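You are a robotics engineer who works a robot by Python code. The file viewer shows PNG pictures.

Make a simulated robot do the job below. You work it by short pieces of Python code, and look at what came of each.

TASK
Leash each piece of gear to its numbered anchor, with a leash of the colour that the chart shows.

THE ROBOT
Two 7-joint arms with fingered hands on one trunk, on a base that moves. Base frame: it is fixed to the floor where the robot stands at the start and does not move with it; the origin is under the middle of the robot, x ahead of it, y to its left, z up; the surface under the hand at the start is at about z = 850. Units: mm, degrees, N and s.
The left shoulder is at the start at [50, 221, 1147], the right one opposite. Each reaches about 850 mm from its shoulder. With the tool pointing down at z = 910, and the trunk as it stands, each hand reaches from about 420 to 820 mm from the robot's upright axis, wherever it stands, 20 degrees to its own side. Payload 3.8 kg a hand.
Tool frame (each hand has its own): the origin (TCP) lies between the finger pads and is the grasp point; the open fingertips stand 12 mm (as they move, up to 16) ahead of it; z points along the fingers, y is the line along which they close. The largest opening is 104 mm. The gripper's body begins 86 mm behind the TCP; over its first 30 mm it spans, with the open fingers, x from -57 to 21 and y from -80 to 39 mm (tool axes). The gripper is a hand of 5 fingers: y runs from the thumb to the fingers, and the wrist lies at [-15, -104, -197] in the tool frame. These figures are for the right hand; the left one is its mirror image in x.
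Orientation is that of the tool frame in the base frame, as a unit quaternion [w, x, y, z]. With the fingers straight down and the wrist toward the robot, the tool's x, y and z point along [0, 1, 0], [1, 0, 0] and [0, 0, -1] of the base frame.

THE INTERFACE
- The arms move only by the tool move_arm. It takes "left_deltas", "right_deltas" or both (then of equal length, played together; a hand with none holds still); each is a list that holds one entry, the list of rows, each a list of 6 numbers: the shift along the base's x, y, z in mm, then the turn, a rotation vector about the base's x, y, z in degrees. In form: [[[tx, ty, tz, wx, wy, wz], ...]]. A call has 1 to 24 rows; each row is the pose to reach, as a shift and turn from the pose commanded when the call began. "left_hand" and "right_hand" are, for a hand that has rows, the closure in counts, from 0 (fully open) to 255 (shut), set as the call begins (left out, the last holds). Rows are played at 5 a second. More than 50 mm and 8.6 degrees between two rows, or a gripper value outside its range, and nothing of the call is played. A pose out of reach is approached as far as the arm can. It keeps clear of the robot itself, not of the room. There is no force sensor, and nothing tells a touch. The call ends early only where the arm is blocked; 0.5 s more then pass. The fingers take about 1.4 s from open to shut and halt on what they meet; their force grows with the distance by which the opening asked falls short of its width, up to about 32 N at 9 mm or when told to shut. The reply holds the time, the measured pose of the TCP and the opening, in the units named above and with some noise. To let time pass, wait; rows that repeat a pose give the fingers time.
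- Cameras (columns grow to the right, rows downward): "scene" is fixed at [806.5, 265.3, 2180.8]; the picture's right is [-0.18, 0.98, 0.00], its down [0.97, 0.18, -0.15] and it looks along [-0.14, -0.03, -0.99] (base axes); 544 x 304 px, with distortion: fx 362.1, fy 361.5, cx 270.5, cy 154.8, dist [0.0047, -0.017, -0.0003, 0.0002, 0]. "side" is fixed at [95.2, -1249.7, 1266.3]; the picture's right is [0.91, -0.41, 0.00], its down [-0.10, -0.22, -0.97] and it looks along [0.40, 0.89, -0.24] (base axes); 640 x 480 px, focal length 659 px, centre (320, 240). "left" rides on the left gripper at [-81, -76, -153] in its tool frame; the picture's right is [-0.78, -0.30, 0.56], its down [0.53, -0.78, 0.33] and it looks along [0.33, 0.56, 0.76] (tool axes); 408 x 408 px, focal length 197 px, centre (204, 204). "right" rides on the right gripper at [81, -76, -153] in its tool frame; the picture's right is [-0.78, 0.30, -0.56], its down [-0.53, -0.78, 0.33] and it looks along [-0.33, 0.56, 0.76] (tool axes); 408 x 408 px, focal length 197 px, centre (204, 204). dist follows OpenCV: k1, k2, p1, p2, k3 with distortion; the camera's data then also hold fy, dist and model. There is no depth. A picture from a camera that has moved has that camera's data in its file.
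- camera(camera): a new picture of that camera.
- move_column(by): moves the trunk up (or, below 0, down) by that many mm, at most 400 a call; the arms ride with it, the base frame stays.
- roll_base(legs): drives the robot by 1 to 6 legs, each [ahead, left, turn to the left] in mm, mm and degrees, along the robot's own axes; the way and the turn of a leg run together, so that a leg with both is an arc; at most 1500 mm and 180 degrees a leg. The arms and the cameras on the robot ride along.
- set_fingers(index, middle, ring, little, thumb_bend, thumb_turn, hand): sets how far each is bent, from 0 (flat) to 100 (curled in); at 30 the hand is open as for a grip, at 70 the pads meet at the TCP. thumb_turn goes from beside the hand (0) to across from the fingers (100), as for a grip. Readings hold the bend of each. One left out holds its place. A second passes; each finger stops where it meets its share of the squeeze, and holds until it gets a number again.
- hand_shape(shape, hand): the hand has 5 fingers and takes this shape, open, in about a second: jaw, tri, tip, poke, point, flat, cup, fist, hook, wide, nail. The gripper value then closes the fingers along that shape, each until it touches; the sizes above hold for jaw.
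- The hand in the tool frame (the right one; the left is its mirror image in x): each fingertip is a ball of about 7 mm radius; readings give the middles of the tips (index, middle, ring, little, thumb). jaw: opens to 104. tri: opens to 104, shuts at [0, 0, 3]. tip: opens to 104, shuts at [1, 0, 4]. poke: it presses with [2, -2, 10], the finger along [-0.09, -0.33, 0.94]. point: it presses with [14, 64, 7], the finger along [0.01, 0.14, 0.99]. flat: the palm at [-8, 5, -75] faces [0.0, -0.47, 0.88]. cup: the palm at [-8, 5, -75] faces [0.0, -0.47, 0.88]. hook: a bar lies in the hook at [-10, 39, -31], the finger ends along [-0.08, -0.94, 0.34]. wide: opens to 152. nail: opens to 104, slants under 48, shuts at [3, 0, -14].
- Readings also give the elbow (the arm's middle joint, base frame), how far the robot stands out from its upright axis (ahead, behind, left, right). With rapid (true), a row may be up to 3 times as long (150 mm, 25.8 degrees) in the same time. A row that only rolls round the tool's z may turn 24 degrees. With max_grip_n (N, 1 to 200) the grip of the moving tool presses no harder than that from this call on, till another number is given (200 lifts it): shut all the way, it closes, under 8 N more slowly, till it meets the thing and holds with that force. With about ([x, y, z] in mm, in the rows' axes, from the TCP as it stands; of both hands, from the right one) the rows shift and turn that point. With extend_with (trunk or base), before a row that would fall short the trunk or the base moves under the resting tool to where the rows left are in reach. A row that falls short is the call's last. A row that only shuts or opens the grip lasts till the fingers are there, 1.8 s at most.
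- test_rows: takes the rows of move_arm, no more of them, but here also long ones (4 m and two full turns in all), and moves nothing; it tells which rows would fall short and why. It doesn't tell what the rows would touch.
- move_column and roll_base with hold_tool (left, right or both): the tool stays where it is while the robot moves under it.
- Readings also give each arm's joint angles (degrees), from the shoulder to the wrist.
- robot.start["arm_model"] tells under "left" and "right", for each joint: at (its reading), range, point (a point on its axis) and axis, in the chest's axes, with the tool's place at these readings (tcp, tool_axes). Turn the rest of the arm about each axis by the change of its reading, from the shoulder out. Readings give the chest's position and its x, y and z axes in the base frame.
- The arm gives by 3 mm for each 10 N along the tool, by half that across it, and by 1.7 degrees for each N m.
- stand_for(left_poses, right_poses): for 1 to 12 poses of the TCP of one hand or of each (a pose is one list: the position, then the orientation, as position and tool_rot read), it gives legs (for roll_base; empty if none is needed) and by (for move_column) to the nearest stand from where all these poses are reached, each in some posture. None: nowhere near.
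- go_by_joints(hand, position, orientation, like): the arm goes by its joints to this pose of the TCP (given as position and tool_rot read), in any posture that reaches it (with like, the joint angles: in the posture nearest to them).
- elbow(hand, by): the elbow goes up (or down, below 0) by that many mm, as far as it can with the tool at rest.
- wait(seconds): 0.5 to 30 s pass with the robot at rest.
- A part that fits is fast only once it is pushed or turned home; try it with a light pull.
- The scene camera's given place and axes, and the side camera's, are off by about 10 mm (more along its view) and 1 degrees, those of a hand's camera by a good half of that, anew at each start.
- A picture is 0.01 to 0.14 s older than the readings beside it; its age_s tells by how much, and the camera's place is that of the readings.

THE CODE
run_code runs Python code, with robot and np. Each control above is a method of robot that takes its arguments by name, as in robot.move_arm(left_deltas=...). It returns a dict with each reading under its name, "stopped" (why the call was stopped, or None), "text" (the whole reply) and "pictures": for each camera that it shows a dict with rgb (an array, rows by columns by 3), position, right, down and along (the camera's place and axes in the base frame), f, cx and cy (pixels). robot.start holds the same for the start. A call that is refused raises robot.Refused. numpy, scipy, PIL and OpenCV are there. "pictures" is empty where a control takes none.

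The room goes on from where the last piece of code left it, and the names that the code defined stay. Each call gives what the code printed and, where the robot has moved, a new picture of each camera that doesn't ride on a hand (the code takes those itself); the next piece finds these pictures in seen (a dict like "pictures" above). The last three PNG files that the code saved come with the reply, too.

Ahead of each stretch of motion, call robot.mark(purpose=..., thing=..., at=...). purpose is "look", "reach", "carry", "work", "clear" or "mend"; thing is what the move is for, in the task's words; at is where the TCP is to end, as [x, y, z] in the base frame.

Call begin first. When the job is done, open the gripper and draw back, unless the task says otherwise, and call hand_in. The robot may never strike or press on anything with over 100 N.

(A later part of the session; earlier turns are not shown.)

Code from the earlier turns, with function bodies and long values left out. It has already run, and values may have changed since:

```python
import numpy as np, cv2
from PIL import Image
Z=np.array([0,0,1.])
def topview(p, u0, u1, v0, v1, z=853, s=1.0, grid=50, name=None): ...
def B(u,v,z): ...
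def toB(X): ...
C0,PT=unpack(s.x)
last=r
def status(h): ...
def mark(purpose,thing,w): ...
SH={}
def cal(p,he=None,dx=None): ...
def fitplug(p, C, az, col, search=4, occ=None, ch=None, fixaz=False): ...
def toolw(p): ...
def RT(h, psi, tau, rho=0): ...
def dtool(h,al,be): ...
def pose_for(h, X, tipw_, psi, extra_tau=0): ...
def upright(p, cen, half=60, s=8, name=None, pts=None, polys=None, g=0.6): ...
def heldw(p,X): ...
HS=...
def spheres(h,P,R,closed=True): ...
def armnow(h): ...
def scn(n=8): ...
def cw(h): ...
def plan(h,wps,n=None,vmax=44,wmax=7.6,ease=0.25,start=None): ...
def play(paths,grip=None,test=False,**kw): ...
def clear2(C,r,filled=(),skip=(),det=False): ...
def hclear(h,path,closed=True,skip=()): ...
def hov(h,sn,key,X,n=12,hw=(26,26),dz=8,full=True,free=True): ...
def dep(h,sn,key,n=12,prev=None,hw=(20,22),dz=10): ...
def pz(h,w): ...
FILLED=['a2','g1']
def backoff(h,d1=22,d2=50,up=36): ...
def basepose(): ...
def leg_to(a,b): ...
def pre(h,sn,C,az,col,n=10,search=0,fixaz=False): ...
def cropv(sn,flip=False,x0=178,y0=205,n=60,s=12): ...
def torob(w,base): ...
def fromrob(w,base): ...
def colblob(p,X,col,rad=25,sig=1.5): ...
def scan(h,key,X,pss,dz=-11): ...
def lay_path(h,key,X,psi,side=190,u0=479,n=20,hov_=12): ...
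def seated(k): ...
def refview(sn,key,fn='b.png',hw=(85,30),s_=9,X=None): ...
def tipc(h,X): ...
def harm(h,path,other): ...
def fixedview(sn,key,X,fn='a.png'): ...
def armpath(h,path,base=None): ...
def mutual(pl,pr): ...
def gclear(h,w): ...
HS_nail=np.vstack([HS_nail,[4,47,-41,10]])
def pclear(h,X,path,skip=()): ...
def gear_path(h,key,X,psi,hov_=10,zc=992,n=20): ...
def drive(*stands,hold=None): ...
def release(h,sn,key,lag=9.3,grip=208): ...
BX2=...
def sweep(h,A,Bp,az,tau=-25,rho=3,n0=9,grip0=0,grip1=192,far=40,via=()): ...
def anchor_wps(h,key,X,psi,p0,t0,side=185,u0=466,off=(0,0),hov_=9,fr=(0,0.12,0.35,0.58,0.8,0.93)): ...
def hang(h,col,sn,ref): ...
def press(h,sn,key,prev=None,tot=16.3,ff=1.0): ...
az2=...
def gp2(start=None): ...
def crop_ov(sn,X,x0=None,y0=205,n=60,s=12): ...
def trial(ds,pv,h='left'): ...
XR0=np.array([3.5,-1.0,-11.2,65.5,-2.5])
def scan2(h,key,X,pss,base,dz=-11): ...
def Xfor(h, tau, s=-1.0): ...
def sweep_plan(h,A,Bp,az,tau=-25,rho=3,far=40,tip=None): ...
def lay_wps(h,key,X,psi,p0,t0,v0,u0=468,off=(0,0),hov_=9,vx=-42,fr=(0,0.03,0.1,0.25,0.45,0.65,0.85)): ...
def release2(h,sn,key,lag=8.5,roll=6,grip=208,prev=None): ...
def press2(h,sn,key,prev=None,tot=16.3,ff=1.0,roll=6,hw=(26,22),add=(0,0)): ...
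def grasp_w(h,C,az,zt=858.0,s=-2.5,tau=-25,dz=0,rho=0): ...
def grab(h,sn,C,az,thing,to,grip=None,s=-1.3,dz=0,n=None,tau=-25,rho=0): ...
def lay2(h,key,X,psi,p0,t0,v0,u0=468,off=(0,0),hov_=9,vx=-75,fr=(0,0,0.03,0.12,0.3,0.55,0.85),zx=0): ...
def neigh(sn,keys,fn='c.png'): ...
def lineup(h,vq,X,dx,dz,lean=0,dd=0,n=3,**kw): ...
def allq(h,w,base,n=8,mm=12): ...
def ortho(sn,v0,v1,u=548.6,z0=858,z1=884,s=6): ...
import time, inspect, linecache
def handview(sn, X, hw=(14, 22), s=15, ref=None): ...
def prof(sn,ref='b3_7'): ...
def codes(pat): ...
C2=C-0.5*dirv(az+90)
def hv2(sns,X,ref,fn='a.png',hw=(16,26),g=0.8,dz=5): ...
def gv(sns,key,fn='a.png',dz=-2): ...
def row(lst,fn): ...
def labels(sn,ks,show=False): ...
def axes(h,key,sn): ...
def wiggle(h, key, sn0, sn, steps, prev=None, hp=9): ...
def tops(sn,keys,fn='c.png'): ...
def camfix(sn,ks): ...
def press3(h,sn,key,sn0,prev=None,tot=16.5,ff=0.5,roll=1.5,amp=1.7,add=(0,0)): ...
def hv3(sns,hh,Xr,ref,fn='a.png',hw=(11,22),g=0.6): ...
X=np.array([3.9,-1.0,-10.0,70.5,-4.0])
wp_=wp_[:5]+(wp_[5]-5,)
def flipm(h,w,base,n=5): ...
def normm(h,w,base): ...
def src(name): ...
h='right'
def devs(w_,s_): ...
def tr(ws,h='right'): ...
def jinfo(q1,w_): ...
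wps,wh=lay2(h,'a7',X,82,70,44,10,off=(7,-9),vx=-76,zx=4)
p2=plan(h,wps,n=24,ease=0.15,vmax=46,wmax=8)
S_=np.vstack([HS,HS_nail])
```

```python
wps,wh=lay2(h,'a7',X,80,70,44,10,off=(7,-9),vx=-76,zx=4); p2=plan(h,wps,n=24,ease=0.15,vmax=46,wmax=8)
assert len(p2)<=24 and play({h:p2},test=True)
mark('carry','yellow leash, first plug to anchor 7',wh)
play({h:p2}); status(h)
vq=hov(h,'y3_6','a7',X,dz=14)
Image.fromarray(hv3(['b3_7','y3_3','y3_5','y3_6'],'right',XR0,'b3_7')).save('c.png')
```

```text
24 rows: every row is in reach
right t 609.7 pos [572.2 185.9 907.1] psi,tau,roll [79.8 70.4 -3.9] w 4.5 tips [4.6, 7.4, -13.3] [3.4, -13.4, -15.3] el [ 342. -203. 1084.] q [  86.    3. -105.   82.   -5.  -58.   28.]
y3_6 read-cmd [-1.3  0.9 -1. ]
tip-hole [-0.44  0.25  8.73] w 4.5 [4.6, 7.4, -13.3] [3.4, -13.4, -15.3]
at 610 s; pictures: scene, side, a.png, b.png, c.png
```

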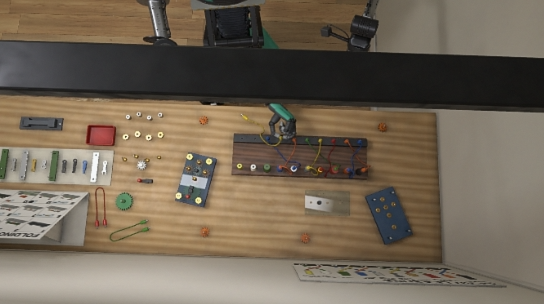

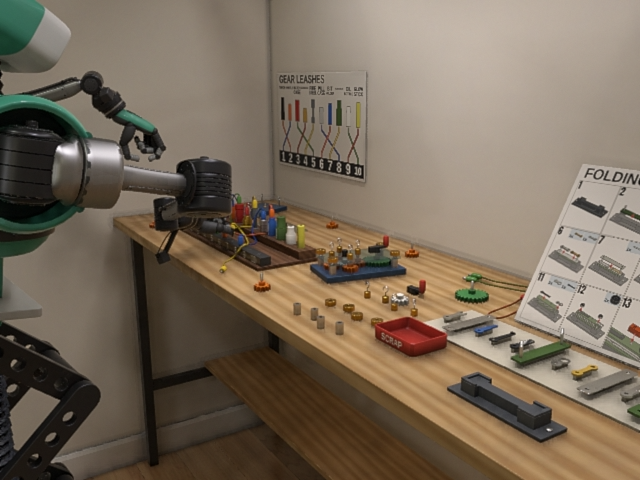

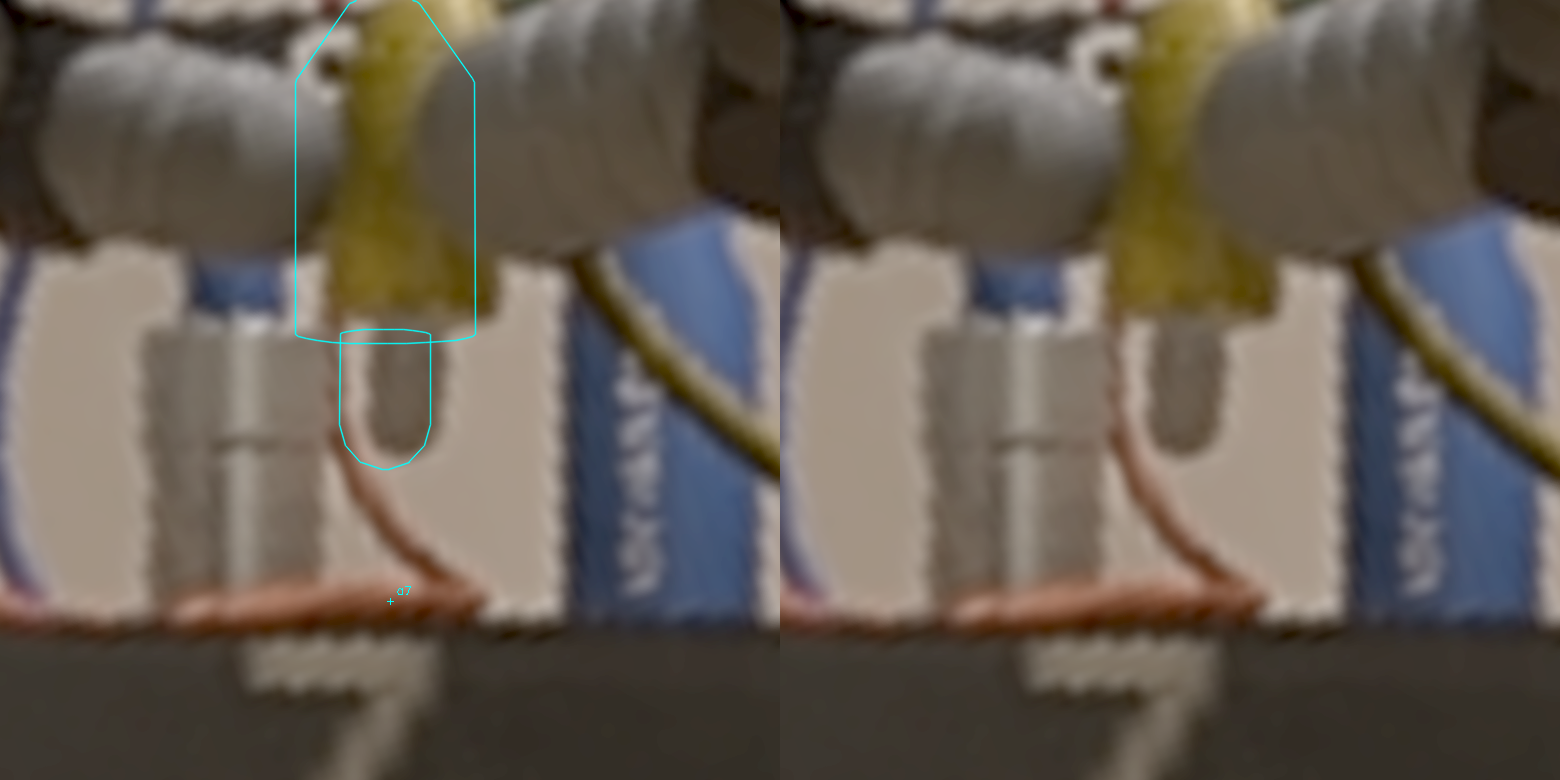

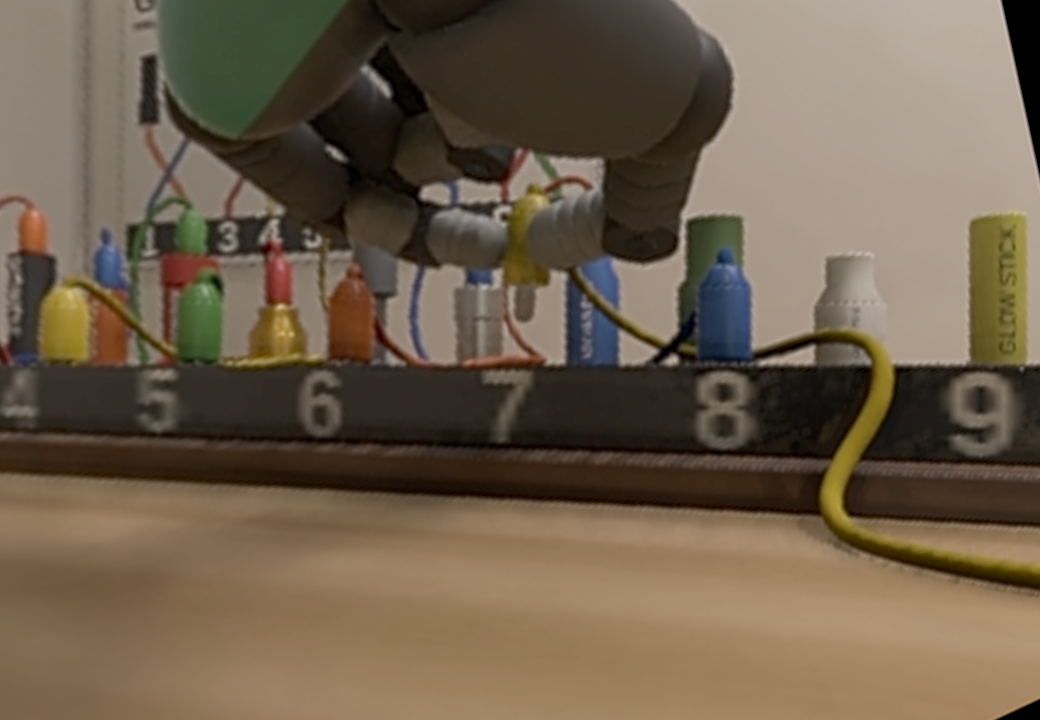

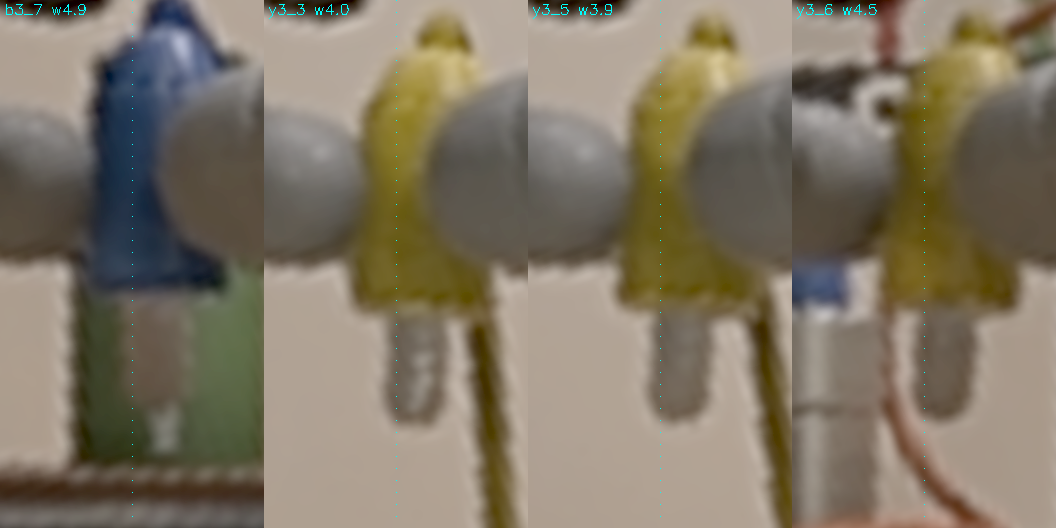

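```python
d_=camfix('y3_6',range(5,10)); print('cam',toB(cal(SH['y3_6'])['position']).round(1))
q=cal(SH['y3_5']); i0,_=upright(q,PT['a7']+B(25,0,0)-B(0,0,0),(90,60),6,None,{k:PT[k] for k in('a6','a7','a8')},None,g=0.6)
Image.fromarray(i0).save('a.png')
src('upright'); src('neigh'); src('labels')
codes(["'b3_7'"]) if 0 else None
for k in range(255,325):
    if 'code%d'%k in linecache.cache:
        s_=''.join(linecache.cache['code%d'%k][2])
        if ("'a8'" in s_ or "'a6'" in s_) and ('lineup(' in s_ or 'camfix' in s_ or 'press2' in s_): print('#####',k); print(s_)
```

```text
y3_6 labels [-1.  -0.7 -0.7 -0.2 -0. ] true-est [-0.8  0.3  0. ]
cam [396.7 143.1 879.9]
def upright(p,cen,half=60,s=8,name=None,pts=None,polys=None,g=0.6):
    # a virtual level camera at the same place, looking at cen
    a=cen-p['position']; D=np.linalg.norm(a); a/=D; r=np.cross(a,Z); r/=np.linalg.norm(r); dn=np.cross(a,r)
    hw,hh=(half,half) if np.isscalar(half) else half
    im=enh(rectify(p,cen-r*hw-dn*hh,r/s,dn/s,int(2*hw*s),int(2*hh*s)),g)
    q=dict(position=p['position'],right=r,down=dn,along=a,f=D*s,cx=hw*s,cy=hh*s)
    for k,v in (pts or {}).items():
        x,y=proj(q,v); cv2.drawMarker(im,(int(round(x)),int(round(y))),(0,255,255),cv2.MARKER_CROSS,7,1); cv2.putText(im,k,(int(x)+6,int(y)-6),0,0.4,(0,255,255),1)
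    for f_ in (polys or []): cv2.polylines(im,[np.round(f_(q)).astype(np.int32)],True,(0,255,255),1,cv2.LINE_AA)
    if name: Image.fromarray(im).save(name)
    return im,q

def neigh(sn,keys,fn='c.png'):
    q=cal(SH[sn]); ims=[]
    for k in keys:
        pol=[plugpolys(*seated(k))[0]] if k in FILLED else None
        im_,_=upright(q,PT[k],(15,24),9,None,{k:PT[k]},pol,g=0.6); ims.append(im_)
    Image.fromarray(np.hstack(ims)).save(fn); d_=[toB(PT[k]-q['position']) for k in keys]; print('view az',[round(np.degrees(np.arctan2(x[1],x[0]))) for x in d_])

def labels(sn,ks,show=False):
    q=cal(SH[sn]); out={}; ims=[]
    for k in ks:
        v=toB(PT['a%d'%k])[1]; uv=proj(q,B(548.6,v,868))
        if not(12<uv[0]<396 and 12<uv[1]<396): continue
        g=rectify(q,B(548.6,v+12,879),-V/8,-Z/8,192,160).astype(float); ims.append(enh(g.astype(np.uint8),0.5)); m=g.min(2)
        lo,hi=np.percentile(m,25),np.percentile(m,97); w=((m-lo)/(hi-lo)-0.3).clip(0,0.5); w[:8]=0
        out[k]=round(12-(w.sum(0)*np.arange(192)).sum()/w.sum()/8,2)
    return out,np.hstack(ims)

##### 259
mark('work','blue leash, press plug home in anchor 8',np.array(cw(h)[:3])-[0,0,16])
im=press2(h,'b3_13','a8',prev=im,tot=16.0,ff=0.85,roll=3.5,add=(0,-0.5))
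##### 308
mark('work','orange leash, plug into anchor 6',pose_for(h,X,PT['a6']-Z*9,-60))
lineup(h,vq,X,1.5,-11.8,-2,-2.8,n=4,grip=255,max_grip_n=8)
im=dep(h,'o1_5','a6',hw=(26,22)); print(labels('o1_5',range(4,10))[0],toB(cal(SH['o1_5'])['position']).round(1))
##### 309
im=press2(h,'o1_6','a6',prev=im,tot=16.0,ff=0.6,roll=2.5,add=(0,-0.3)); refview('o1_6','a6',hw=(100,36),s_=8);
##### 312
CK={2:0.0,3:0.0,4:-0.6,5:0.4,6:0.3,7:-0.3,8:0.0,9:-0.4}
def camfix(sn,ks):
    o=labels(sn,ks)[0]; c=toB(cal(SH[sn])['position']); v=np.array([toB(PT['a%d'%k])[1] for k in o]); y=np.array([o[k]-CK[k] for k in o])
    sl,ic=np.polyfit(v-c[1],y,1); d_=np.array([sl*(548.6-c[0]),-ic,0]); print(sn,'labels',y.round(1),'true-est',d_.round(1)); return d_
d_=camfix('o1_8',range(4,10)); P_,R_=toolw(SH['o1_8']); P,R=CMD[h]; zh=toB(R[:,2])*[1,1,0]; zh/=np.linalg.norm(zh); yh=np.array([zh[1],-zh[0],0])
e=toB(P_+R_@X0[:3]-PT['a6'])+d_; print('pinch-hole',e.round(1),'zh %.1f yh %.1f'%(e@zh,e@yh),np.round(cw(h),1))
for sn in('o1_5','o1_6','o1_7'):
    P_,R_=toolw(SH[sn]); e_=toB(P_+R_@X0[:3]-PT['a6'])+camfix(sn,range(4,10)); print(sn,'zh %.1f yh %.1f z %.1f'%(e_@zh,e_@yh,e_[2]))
at 610 s; pictures: a.png
```

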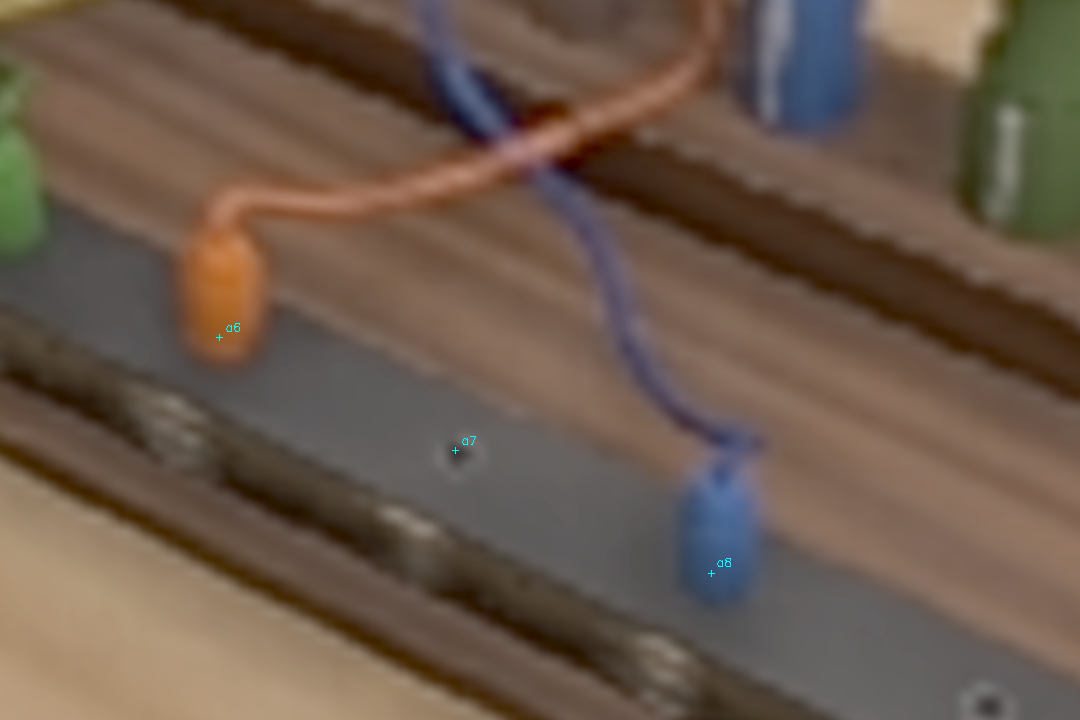

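```python
neigh('y3_6',['a5','a6','a8'])
p=SH['y3_6']; a_=vq['along']*[1,1,0]; a_/=np.linalg.norm(a_); a_b=toB(a_); r_b=toB(vq['right'])
for nm,XX in(('XR0',XR0),('X',X)):
    F,dd_=heldw(p,XX); e=toB(F+9*dd_-PT['a7'])+d_; print(nm,e.round(2),'depth %.2f right %.2f'%(e@a_b,e@r_b))
print(XR0)
# pin tip on the pixel ray, in the tool frame, at several depths
ray=vq['along']*vq['f']+vq['right']*(403-vq['cx'])+vq['down']*(455-vq['cy']); ray/=np.linalg.norm(ray); P_,R_=toolw(p)
D=(PT['a7']-vq['position'])@a_/(ray@a_)
for dd in(-2,0,2): print(dd,(R_.T@(vq['position']+ray*(D+dd)-P_)).round(2))
print('XR0 tip',(XR0[:3]+18*dtool(h,*XR0[3:])).round(2),'X tip',(X[:3]+18*dtool(h,*X[3:])).round(2))
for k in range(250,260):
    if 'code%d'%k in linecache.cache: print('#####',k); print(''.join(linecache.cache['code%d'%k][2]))
```

```text
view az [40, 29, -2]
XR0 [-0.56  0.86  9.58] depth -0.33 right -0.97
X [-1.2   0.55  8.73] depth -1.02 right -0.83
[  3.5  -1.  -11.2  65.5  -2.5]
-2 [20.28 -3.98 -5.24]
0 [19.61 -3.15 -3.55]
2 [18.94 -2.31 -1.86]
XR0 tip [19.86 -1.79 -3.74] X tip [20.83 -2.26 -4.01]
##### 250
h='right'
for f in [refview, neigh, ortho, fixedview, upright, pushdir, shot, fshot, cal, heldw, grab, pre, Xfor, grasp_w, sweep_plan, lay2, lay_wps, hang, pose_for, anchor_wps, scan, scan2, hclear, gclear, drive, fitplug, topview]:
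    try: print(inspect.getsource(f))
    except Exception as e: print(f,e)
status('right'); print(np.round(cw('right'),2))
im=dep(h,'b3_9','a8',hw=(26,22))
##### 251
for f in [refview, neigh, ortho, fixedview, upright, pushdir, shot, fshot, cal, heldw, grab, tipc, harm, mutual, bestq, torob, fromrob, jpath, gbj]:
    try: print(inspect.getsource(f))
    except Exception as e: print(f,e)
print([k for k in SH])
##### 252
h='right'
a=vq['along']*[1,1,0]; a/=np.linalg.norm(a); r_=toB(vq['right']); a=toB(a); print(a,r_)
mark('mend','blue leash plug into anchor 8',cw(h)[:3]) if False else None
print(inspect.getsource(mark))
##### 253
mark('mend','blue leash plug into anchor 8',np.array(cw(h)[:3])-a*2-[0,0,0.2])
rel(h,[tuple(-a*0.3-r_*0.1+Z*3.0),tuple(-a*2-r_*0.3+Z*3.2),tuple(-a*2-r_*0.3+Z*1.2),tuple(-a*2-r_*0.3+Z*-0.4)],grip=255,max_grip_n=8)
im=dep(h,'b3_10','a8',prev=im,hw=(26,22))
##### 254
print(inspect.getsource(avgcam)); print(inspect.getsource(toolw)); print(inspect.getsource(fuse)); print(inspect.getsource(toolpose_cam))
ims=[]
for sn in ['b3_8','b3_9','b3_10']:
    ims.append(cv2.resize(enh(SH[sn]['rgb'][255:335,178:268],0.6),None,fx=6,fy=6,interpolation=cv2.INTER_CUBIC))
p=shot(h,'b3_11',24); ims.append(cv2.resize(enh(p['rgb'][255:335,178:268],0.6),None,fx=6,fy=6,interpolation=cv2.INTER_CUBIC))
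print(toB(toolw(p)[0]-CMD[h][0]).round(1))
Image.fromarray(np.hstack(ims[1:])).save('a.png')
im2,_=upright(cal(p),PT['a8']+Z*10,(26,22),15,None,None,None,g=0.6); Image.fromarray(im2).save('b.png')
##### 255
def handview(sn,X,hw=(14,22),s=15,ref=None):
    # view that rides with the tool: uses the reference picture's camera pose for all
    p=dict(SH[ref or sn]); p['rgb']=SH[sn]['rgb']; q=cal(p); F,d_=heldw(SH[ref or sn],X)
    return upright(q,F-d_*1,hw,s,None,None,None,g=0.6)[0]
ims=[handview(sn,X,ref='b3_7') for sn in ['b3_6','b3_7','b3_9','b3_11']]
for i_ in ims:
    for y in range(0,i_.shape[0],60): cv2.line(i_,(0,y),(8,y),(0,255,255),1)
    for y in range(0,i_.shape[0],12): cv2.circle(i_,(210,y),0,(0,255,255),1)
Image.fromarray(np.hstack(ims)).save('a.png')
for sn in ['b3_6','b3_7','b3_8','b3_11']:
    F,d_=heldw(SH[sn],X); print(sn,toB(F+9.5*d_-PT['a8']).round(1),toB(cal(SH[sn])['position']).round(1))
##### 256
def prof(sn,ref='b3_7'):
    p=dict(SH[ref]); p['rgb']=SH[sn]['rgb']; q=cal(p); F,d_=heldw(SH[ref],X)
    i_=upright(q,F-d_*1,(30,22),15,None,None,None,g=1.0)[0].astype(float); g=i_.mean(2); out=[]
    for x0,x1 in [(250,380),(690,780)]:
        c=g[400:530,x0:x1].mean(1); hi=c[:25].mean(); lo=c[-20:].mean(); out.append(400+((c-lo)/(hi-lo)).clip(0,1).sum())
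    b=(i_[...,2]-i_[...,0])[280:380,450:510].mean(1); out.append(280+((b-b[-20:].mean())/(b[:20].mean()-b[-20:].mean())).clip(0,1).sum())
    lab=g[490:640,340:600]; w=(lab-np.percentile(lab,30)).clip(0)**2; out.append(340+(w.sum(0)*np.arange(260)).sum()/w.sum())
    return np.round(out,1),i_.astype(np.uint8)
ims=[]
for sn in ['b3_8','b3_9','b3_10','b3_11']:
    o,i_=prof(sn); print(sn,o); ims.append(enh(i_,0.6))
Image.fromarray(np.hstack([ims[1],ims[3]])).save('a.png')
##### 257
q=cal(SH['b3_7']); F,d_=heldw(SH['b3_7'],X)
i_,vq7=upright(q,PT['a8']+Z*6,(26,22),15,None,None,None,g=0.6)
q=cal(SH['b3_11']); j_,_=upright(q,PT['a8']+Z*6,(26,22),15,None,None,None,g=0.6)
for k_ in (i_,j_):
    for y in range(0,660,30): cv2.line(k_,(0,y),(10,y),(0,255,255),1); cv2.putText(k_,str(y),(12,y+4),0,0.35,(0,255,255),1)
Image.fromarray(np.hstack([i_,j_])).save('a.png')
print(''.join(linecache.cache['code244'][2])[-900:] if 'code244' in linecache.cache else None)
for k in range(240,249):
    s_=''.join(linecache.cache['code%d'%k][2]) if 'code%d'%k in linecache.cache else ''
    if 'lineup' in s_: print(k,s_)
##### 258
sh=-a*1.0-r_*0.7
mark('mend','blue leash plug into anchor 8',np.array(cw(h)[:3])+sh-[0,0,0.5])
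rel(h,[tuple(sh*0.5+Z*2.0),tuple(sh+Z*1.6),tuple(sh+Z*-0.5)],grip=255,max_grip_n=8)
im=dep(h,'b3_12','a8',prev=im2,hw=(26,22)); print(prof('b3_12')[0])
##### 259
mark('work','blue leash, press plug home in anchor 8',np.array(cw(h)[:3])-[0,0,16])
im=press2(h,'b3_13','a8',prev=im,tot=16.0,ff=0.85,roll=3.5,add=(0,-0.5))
at 610 s; pictures: c.png
```

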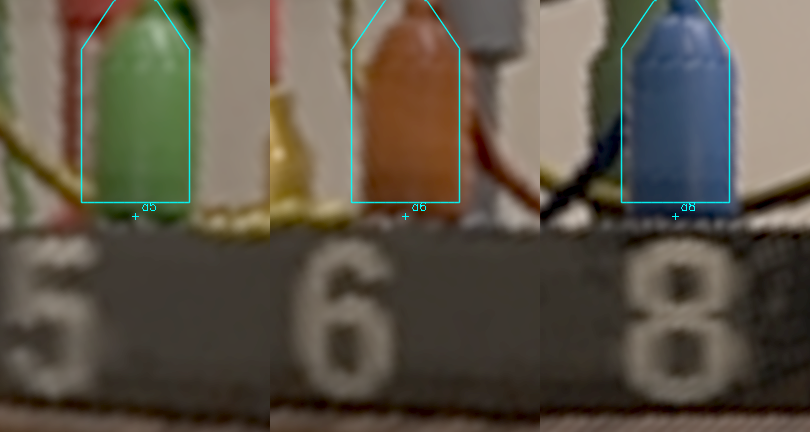

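```python
mark('work','yellow leash, plug into anchor 7',pose_for(h,X,PT['a7']-Z*9,80))
lineup(h,vq,X,-0.1,-13.3,-2,0.5,n=4,grip=255,max_grip_n=8)
im=dep(h,'y3_7','a7',hw=(26,22)); d2=camfix('y3_7',range(5,10))
Image.fromarray(hv3(['y3_6','y3_7'],'right',XR0,'b3_7')).save('c.png')
```

```text
y3_7 lag(read-cmd) [-0.4  0.5  0.3] w 4.4 [4.6, 7.4, -13.3] [2.9, -13.2, -14.9]
y3_7 labels [-0.1  0.4  0.3  0.3  0.3] true-est [-0.2 -0.3  0. ]
at 611 s; pictures: scene, side, a.png, c.png
```

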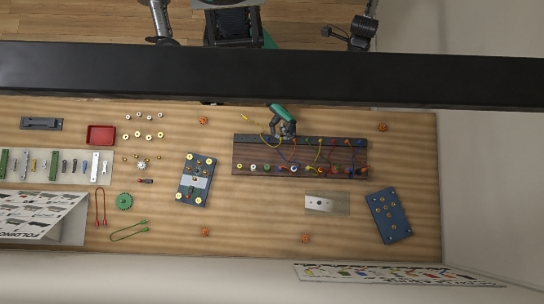

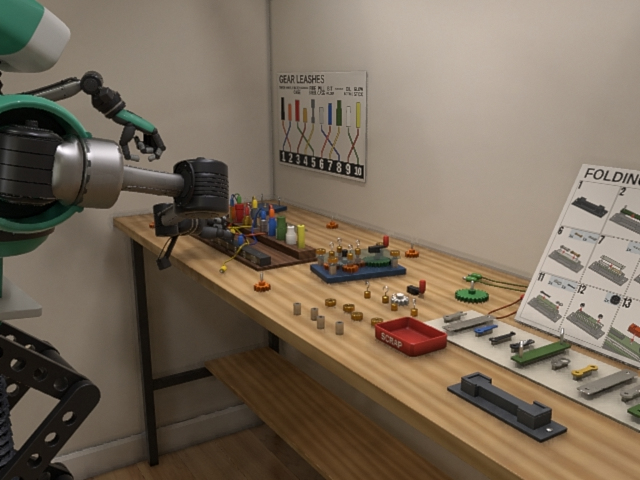

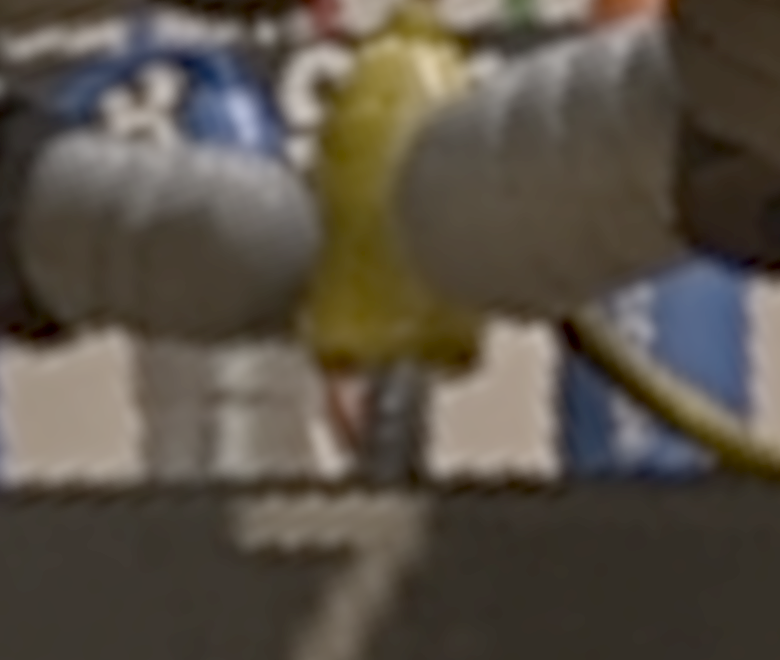

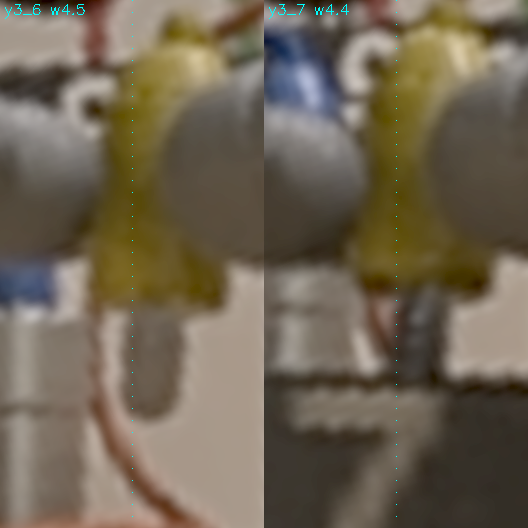

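```python
mark('work','yellow leash, press plug home in anchor 7',np.array(cw(h)[:3])-[0,0,15.5])
im=press2(h,'y3_8','a7',prev=im,tot=15.5,ff=0.85,roll=2.5,add=(0,0)); refview('y3_8','a7',hw=(100,36),s_=8);
```

```text
y3_8 lag(read-cmd) [-2.1 -0.1  6.9] w 1.8 [4.6, 7.4, -13.3] [1.3, -12.3, -15.1]
camera below top 26.6 roll -4.6
at 613 s; pictures: scene, side, a.png, b.png
```

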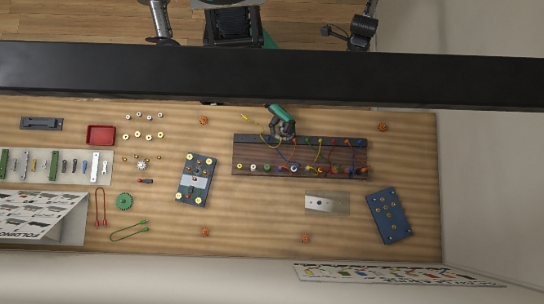

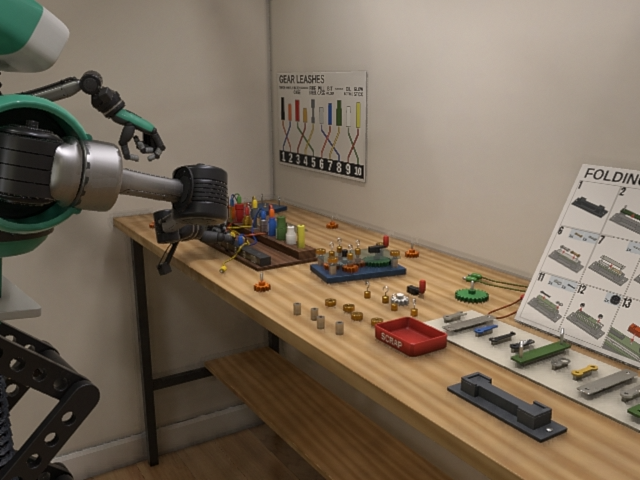

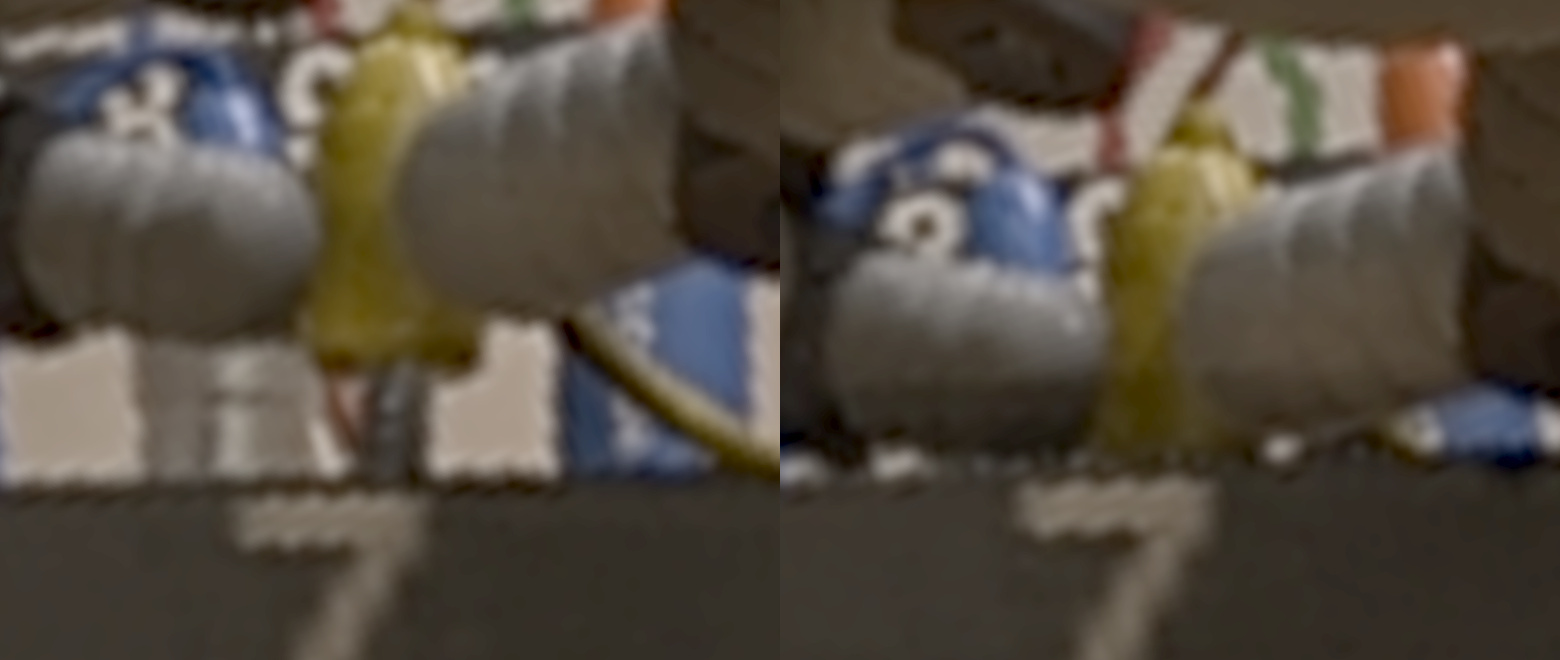

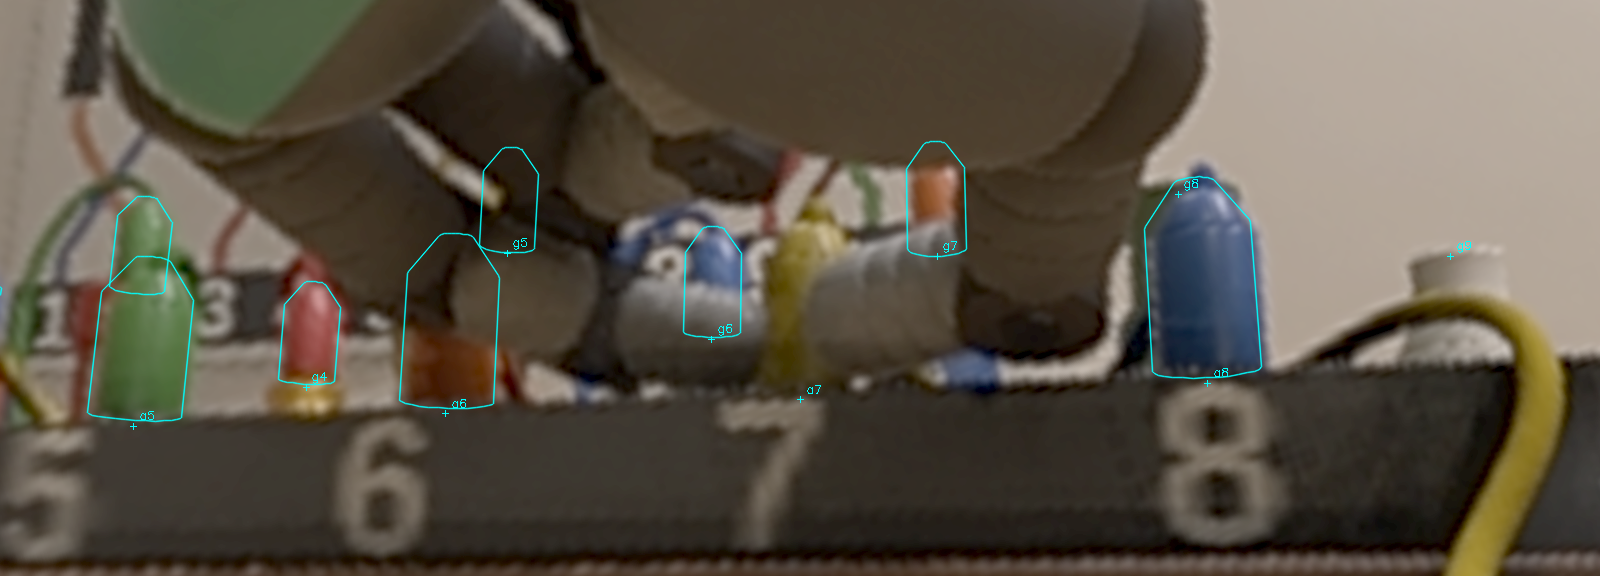

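```python
mark('clear','yellow leash plug in anchor 7',np.array(cw(h)[:3])+[0,0,8])
im=release2(h,'y3_9','a7',lag=7.9,roll=2.5,grip=224,prev=im); status(h)
Image.fromarray(cv2.resize(SH['y3_9']['rgb'],(816,816),interpolation=cv2.INTER_CUBIC)).save('b.png')
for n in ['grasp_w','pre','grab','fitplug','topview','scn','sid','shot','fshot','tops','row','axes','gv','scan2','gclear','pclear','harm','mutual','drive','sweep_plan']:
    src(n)
```

```text
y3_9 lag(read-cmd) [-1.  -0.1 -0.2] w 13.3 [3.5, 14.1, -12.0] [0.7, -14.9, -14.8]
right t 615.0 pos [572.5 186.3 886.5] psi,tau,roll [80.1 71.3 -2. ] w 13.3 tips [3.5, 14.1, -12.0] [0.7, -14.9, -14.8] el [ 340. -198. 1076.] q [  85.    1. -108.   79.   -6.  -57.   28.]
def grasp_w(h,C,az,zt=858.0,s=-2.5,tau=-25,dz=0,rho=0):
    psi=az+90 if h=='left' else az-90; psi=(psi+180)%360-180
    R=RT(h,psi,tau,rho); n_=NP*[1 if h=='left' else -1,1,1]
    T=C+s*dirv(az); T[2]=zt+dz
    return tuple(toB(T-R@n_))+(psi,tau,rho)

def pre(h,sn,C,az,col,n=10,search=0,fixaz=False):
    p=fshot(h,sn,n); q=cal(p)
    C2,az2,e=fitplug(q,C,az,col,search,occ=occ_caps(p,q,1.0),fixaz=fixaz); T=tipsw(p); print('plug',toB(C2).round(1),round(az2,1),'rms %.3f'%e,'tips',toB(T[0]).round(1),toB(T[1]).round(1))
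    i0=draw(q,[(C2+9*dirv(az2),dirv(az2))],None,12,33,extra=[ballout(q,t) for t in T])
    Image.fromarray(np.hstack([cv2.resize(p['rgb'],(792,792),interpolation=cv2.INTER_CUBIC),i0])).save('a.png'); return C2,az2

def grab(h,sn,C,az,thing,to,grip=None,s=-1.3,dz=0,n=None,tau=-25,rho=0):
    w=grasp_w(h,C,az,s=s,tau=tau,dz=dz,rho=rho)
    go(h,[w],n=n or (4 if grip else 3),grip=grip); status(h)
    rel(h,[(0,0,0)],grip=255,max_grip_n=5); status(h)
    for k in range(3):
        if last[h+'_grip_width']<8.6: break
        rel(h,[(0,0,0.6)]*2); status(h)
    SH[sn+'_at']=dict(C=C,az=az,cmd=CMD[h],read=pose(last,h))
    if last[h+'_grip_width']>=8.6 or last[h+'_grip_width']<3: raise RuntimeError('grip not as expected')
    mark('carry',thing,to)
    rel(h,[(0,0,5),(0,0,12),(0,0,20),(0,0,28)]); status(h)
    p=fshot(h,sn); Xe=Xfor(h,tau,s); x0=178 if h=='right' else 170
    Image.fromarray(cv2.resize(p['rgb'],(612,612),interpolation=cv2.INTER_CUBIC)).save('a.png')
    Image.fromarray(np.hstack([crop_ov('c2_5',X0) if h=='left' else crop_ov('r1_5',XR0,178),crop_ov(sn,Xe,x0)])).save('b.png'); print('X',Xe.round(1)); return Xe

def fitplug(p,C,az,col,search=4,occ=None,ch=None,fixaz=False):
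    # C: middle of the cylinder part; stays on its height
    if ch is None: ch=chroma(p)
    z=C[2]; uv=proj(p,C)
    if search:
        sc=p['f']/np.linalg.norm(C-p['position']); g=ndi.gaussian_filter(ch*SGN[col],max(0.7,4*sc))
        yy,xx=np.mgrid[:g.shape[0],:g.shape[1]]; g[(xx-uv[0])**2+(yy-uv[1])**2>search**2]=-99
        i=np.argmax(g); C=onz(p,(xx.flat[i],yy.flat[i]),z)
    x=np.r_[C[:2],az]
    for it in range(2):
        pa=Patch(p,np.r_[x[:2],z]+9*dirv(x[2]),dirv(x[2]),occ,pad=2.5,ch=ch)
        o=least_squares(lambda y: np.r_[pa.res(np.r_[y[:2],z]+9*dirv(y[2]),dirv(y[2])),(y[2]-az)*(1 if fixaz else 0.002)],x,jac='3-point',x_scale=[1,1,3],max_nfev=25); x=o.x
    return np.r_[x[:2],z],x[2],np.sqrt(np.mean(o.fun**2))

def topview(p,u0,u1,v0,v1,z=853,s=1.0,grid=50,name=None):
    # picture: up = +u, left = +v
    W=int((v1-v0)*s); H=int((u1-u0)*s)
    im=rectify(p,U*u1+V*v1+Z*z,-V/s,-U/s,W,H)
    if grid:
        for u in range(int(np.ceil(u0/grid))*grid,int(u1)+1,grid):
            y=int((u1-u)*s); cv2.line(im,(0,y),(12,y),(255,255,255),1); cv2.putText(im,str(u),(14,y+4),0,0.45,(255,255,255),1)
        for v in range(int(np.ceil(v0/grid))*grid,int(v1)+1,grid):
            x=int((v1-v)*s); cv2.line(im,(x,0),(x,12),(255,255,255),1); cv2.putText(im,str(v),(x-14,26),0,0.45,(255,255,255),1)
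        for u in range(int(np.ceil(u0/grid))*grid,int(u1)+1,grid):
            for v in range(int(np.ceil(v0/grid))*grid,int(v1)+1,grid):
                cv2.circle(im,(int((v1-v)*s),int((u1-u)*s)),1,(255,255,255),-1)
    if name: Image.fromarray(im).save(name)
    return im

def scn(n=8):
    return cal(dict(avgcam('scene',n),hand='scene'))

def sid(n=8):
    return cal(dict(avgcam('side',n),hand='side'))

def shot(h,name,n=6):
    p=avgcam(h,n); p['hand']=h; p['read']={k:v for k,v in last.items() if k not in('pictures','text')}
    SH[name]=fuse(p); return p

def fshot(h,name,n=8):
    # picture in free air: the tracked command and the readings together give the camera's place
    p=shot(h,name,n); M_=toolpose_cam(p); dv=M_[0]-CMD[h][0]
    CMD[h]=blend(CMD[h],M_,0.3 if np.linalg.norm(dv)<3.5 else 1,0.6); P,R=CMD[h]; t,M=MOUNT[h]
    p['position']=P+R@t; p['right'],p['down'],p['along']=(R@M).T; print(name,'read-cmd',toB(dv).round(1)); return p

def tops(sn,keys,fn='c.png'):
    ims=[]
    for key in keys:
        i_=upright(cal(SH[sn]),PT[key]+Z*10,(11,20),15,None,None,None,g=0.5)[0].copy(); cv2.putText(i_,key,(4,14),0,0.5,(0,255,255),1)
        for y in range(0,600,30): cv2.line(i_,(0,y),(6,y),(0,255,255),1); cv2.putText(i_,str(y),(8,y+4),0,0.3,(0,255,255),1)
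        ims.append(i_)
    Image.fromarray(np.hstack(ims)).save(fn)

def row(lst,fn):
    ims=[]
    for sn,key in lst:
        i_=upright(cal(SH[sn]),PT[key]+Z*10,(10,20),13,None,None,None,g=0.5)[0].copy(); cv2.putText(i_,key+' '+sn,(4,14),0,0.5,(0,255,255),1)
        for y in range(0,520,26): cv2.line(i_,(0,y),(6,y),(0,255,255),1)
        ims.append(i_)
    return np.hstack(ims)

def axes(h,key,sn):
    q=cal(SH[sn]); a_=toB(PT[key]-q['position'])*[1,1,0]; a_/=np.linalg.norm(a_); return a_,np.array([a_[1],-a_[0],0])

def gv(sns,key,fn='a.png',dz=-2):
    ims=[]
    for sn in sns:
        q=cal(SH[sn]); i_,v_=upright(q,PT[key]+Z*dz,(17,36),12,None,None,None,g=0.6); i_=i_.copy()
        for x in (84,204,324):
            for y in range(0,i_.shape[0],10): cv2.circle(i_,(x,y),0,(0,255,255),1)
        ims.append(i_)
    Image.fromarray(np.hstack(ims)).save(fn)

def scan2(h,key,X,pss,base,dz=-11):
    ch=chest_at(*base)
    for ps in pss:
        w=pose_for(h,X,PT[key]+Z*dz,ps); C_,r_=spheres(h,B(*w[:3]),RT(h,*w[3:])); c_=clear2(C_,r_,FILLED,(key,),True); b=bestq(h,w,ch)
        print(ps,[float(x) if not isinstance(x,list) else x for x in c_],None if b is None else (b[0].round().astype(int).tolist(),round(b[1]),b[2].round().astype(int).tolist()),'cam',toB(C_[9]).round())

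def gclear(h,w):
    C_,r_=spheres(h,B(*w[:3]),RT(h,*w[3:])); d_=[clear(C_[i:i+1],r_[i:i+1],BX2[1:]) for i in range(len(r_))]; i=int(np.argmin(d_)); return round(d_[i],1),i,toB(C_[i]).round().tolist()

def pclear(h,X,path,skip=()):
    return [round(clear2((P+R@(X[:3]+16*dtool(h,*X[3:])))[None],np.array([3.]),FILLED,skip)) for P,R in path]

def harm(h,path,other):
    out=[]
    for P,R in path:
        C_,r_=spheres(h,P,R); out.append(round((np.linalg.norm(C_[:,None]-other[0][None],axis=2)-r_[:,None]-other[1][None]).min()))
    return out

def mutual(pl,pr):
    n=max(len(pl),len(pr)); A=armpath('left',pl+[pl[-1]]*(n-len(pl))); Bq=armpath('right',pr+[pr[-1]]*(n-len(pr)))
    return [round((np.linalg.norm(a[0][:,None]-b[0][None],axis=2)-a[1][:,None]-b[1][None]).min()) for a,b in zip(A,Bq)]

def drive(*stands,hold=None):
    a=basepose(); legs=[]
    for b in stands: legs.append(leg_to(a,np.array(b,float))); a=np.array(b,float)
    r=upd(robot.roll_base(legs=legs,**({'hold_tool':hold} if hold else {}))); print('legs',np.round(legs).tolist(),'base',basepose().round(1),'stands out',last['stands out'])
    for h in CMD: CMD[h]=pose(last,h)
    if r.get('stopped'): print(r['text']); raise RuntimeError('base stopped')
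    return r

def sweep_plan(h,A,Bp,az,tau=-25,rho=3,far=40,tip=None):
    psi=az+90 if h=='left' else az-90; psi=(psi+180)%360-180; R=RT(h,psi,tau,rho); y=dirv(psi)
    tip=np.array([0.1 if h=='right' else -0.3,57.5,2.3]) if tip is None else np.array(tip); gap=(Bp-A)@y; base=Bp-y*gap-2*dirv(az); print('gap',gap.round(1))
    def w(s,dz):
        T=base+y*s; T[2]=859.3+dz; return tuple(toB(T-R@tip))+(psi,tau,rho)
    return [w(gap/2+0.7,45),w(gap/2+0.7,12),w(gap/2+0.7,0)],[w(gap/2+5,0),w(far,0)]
at 615 s; pictures: scene, side, a.png, b.png
```

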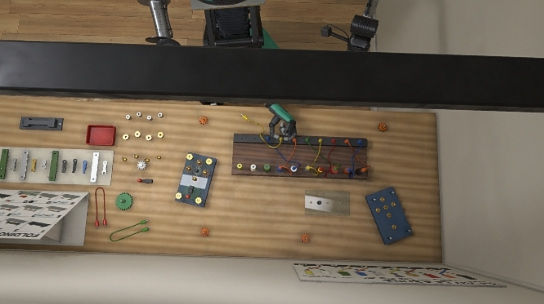

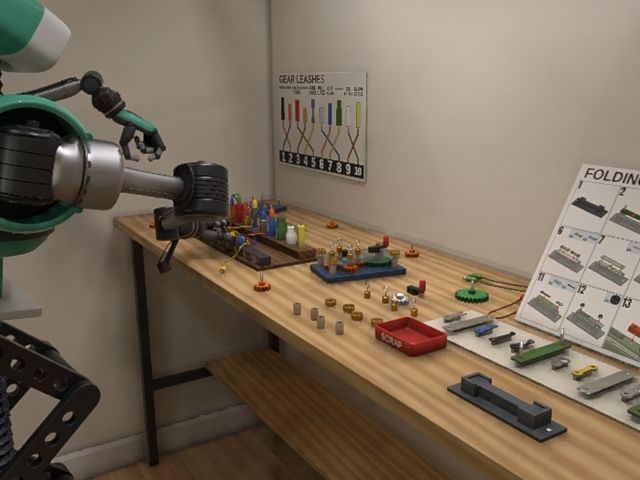

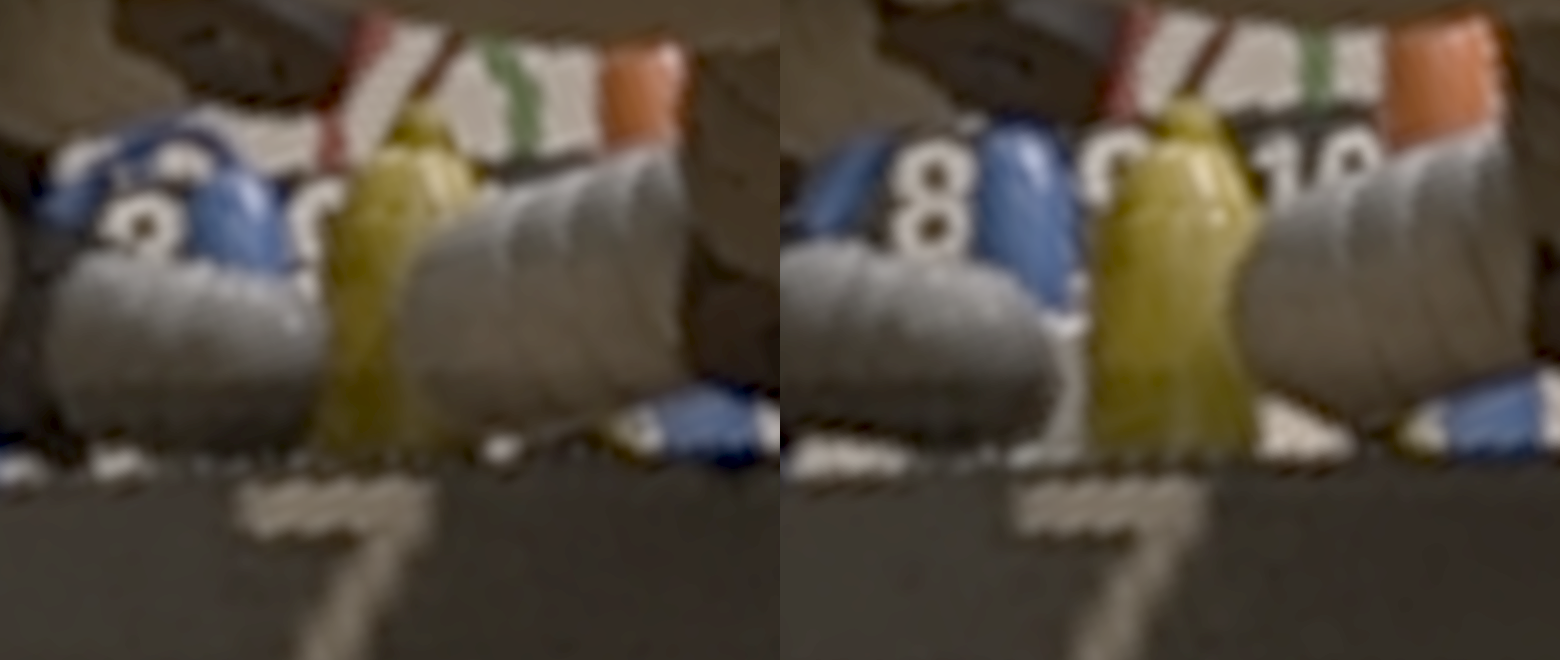

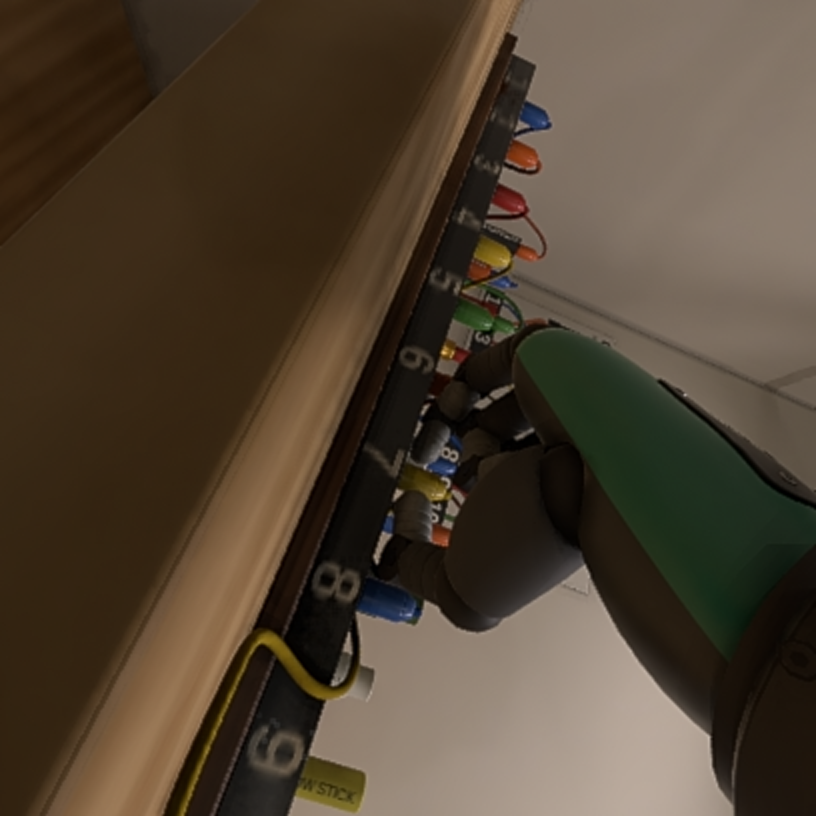

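```python
S=scn(12); topview(S,420,720,-130,260,z=857,s=2.6,name='a.png')
C2,az2,e=fitplug(S,B(475,35,857),-130,'y',8); print(toB(C2).round(1),az2,e)
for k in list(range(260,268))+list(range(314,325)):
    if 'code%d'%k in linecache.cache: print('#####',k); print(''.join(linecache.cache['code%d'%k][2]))
```

```text
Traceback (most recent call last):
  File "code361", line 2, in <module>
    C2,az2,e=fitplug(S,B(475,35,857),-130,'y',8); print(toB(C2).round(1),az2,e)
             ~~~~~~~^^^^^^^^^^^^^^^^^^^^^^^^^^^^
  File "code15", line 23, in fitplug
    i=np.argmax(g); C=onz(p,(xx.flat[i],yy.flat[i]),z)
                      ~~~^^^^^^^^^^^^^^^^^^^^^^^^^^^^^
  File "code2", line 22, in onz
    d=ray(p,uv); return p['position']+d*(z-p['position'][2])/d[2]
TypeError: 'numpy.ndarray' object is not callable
at 615 s; pictures: a.png
```

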